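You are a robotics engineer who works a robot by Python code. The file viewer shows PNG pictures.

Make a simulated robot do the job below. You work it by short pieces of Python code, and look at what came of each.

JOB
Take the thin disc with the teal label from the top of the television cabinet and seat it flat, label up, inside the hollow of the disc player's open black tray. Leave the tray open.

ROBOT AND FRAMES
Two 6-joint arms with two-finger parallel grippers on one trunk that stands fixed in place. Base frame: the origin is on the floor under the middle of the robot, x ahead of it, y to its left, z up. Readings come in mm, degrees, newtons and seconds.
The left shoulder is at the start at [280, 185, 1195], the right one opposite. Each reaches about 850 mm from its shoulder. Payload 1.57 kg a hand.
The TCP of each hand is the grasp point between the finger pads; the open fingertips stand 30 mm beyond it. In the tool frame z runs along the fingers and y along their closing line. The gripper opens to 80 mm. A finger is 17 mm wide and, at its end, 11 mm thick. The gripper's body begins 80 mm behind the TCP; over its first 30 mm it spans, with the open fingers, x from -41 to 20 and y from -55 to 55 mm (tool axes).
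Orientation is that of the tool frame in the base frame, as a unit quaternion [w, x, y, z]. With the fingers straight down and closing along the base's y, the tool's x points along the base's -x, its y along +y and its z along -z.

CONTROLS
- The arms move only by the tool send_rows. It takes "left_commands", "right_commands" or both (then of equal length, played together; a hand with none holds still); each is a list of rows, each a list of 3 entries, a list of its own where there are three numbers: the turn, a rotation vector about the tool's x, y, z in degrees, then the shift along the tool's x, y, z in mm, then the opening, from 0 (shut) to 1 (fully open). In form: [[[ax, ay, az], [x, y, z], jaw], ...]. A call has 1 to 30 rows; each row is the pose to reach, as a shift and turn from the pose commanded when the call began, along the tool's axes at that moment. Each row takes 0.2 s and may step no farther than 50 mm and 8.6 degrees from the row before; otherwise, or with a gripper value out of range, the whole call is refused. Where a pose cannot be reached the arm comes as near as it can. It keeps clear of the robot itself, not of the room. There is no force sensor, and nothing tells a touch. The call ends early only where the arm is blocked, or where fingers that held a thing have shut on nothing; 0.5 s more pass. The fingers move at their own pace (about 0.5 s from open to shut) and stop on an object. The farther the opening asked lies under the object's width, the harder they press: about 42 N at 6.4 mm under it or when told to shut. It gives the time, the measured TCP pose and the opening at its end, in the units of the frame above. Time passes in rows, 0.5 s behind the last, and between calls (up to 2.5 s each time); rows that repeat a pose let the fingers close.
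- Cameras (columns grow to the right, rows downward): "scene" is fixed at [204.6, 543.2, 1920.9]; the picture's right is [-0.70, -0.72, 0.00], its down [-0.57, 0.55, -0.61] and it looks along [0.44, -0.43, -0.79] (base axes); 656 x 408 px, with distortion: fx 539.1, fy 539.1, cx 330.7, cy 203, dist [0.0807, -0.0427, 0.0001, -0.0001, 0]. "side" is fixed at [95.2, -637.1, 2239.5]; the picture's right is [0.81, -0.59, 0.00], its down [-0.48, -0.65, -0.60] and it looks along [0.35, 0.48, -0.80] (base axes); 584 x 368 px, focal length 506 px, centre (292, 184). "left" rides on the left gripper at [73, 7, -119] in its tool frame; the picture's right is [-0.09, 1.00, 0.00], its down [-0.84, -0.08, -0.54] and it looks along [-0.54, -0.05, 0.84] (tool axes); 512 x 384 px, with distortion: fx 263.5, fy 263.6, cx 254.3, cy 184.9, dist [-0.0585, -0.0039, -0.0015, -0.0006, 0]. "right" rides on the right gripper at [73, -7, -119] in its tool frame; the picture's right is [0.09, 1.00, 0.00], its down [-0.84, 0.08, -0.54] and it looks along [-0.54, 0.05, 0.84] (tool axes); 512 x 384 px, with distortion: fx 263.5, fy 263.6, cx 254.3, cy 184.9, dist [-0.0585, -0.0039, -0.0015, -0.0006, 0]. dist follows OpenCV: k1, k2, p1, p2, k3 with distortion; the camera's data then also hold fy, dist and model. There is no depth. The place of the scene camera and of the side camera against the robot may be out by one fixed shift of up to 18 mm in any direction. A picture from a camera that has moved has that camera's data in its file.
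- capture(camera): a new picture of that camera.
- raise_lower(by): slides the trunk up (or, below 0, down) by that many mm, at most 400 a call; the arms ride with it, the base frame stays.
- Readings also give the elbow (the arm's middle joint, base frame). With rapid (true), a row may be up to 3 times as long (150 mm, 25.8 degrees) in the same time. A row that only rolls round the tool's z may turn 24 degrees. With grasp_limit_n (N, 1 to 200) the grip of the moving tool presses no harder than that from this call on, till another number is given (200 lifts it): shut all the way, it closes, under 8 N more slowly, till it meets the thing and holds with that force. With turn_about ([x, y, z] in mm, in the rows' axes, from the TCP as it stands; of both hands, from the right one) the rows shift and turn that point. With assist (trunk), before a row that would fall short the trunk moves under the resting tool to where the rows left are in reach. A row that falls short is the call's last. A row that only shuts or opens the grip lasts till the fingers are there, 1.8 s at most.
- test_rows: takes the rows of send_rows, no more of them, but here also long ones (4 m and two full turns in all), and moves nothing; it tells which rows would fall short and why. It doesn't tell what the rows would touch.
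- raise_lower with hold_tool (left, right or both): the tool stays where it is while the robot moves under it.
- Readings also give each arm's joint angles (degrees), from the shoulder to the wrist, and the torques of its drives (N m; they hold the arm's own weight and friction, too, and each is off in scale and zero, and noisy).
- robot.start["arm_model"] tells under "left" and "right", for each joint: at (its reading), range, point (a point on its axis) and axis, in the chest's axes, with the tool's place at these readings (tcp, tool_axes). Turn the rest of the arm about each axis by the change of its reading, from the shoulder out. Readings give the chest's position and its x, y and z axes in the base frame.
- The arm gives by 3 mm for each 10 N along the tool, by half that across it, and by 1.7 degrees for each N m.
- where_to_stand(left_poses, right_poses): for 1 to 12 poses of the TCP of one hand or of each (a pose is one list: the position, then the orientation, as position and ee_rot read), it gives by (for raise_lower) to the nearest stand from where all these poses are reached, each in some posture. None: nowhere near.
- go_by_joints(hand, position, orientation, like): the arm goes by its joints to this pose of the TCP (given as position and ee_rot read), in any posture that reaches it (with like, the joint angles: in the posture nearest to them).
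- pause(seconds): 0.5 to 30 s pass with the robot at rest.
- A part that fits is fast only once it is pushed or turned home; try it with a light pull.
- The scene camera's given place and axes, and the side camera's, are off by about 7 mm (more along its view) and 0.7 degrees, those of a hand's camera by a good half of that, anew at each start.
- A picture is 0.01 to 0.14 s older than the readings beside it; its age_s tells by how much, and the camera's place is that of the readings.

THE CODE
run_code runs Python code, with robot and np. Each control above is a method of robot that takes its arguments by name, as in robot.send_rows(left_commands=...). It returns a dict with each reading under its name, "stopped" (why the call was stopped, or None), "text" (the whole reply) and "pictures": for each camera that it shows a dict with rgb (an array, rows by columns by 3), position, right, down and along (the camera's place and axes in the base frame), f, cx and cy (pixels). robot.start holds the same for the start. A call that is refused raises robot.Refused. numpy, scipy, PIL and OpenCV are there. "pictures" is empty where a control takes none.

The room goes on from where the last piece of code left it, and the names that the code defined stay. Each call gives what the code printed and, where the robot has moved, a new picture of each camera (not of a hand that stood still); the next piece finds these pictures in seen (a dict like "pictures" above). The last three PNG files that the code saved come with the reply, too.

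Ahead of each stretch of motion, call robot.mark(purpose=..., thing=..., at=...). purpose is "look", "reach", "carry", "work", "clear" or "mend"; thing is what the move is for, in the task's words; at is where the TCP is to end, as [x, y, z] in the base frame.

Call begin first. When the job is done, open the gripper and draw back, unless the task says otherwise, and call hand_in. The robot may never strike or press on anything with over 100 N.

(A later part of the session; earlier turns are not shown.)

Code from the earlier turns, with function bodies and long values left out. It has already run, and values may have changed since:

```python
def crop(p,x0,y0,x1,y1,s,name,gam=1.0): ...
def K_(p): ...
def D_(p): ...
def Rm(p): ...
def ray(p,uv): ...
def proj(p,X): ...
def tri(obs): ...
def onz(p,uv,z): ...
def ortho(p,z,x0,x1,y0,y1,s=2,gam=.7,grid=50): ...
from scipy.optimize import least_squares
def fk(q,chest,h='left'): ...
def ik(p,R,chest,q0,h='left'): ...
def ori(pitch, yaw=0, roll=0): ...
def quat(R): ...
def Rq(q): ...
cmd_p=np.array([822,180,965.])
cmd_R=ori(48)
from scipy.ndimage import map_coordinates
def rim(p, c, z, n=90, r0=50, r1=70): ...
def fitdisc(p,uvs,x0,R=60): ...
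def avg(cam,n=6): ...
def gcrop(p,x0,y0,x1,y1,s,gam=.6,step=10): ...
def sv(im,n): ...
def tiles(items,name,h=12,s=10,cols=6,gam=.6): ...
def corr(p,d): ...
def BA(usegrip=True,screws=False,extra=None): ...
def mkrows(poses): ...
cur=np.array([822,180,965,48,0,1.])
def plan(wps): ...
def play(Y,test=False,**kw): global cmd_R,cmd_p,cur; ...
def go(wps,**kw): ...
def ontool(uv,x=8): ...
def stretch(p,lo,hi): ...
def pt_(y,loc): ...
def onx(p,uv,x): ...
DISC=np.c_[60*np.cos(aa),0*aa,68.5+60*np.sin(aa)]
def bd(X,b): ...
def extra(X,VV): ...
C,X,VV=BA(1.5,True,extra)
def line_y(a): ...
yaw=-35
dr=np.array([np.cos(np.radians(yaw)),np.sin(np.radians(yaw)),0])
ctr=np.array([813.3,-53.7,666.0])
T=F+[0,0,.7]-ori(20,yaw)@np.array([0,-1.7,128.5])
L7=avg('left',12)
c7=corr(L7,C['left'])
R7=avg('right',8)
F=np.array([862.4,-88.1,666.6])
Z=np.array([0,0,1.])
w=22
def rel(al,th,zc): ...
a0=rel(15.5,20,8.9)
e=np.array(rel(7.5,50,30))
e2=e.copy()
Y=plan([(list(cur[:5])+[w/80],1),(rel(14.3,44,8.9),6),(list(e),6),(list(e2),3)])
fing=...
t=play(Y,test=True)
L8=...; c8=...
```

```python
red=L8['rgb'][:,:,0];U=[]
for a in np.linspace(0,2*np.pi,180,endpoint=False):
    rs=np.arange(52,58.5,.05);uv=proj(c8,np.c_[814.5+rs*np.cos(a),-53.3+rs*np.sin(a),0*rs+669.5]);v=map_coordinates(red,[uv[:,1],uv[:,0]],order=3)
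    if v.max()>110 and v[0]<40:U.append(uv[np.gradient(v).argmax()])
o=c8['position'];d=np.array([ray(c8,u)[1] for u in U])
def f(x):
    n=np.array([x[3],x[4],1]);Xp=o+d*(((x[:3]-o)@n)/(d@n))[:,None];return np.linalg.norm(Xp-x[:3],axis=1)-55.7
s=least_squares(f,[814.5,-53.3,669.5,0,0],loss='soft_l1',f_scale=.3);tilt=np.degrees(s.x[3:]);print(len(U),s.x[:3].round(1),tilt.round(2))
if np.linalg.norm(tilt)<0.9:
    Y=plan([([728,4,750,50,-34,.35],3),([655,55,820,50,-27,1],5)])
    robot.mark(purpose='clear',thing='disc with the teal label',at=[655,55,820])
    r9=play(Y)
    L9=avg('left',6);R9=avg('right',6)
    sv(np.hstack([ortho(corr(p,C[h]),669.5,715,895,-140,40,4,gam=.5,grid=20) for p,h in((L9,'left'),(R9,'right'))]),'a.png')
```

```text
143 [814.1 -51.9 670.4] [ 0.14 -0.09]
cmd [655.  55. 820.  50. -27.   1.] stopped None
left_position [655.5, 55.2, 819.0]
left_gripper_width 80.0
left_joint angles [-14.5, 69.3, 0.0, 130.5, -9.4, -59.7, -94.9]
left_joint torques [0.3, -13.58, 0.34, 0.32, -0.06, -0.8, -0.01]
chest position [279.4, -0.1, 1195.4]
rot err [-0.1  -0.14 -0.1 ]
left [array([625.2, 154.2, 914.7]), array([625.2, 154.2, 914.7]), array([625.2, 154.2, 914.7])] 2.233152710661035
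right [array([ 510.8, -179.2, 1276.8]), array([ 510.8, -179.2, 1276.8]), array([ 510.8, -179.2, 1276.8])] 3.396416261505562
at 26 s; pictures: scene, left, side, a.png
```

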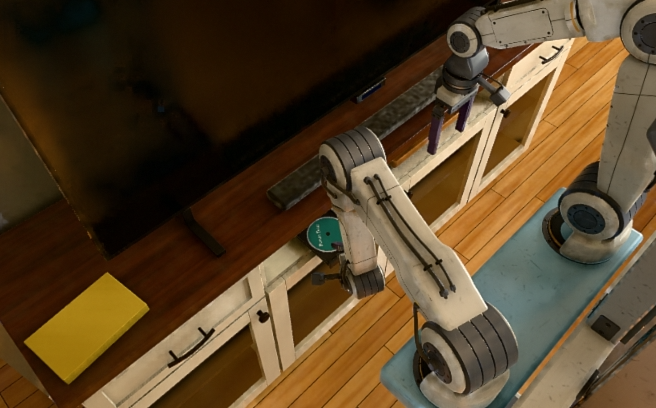

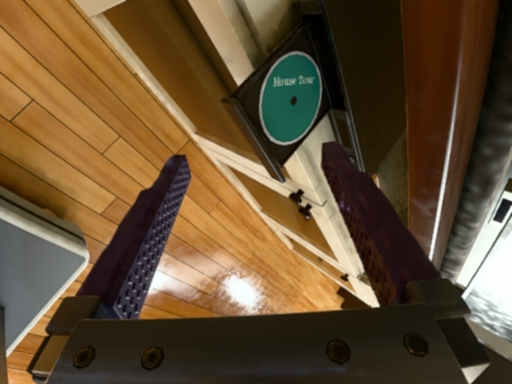

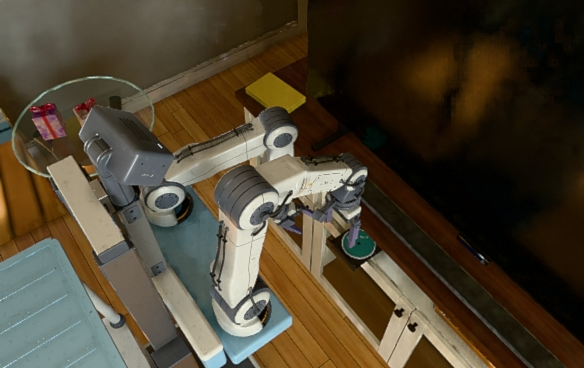

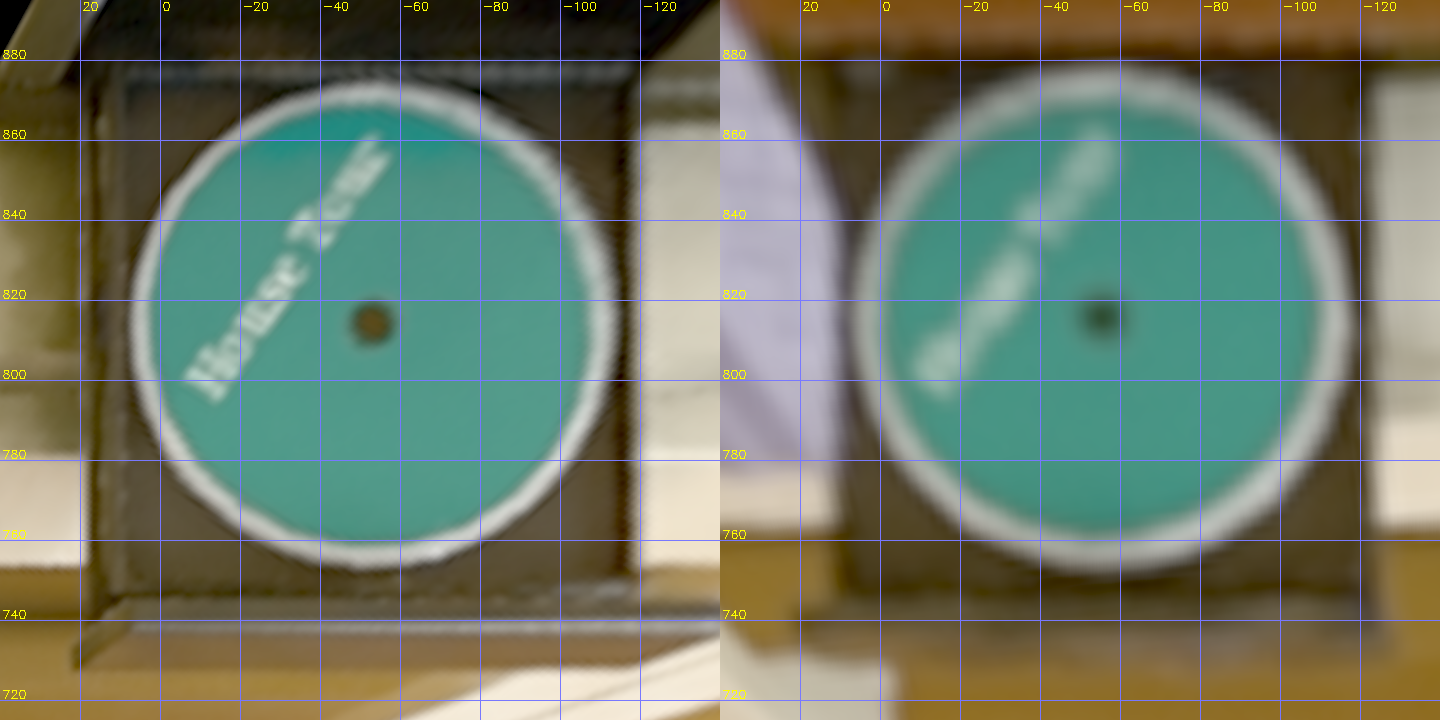

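Request:
hand_in()

```text
Handed in.
```

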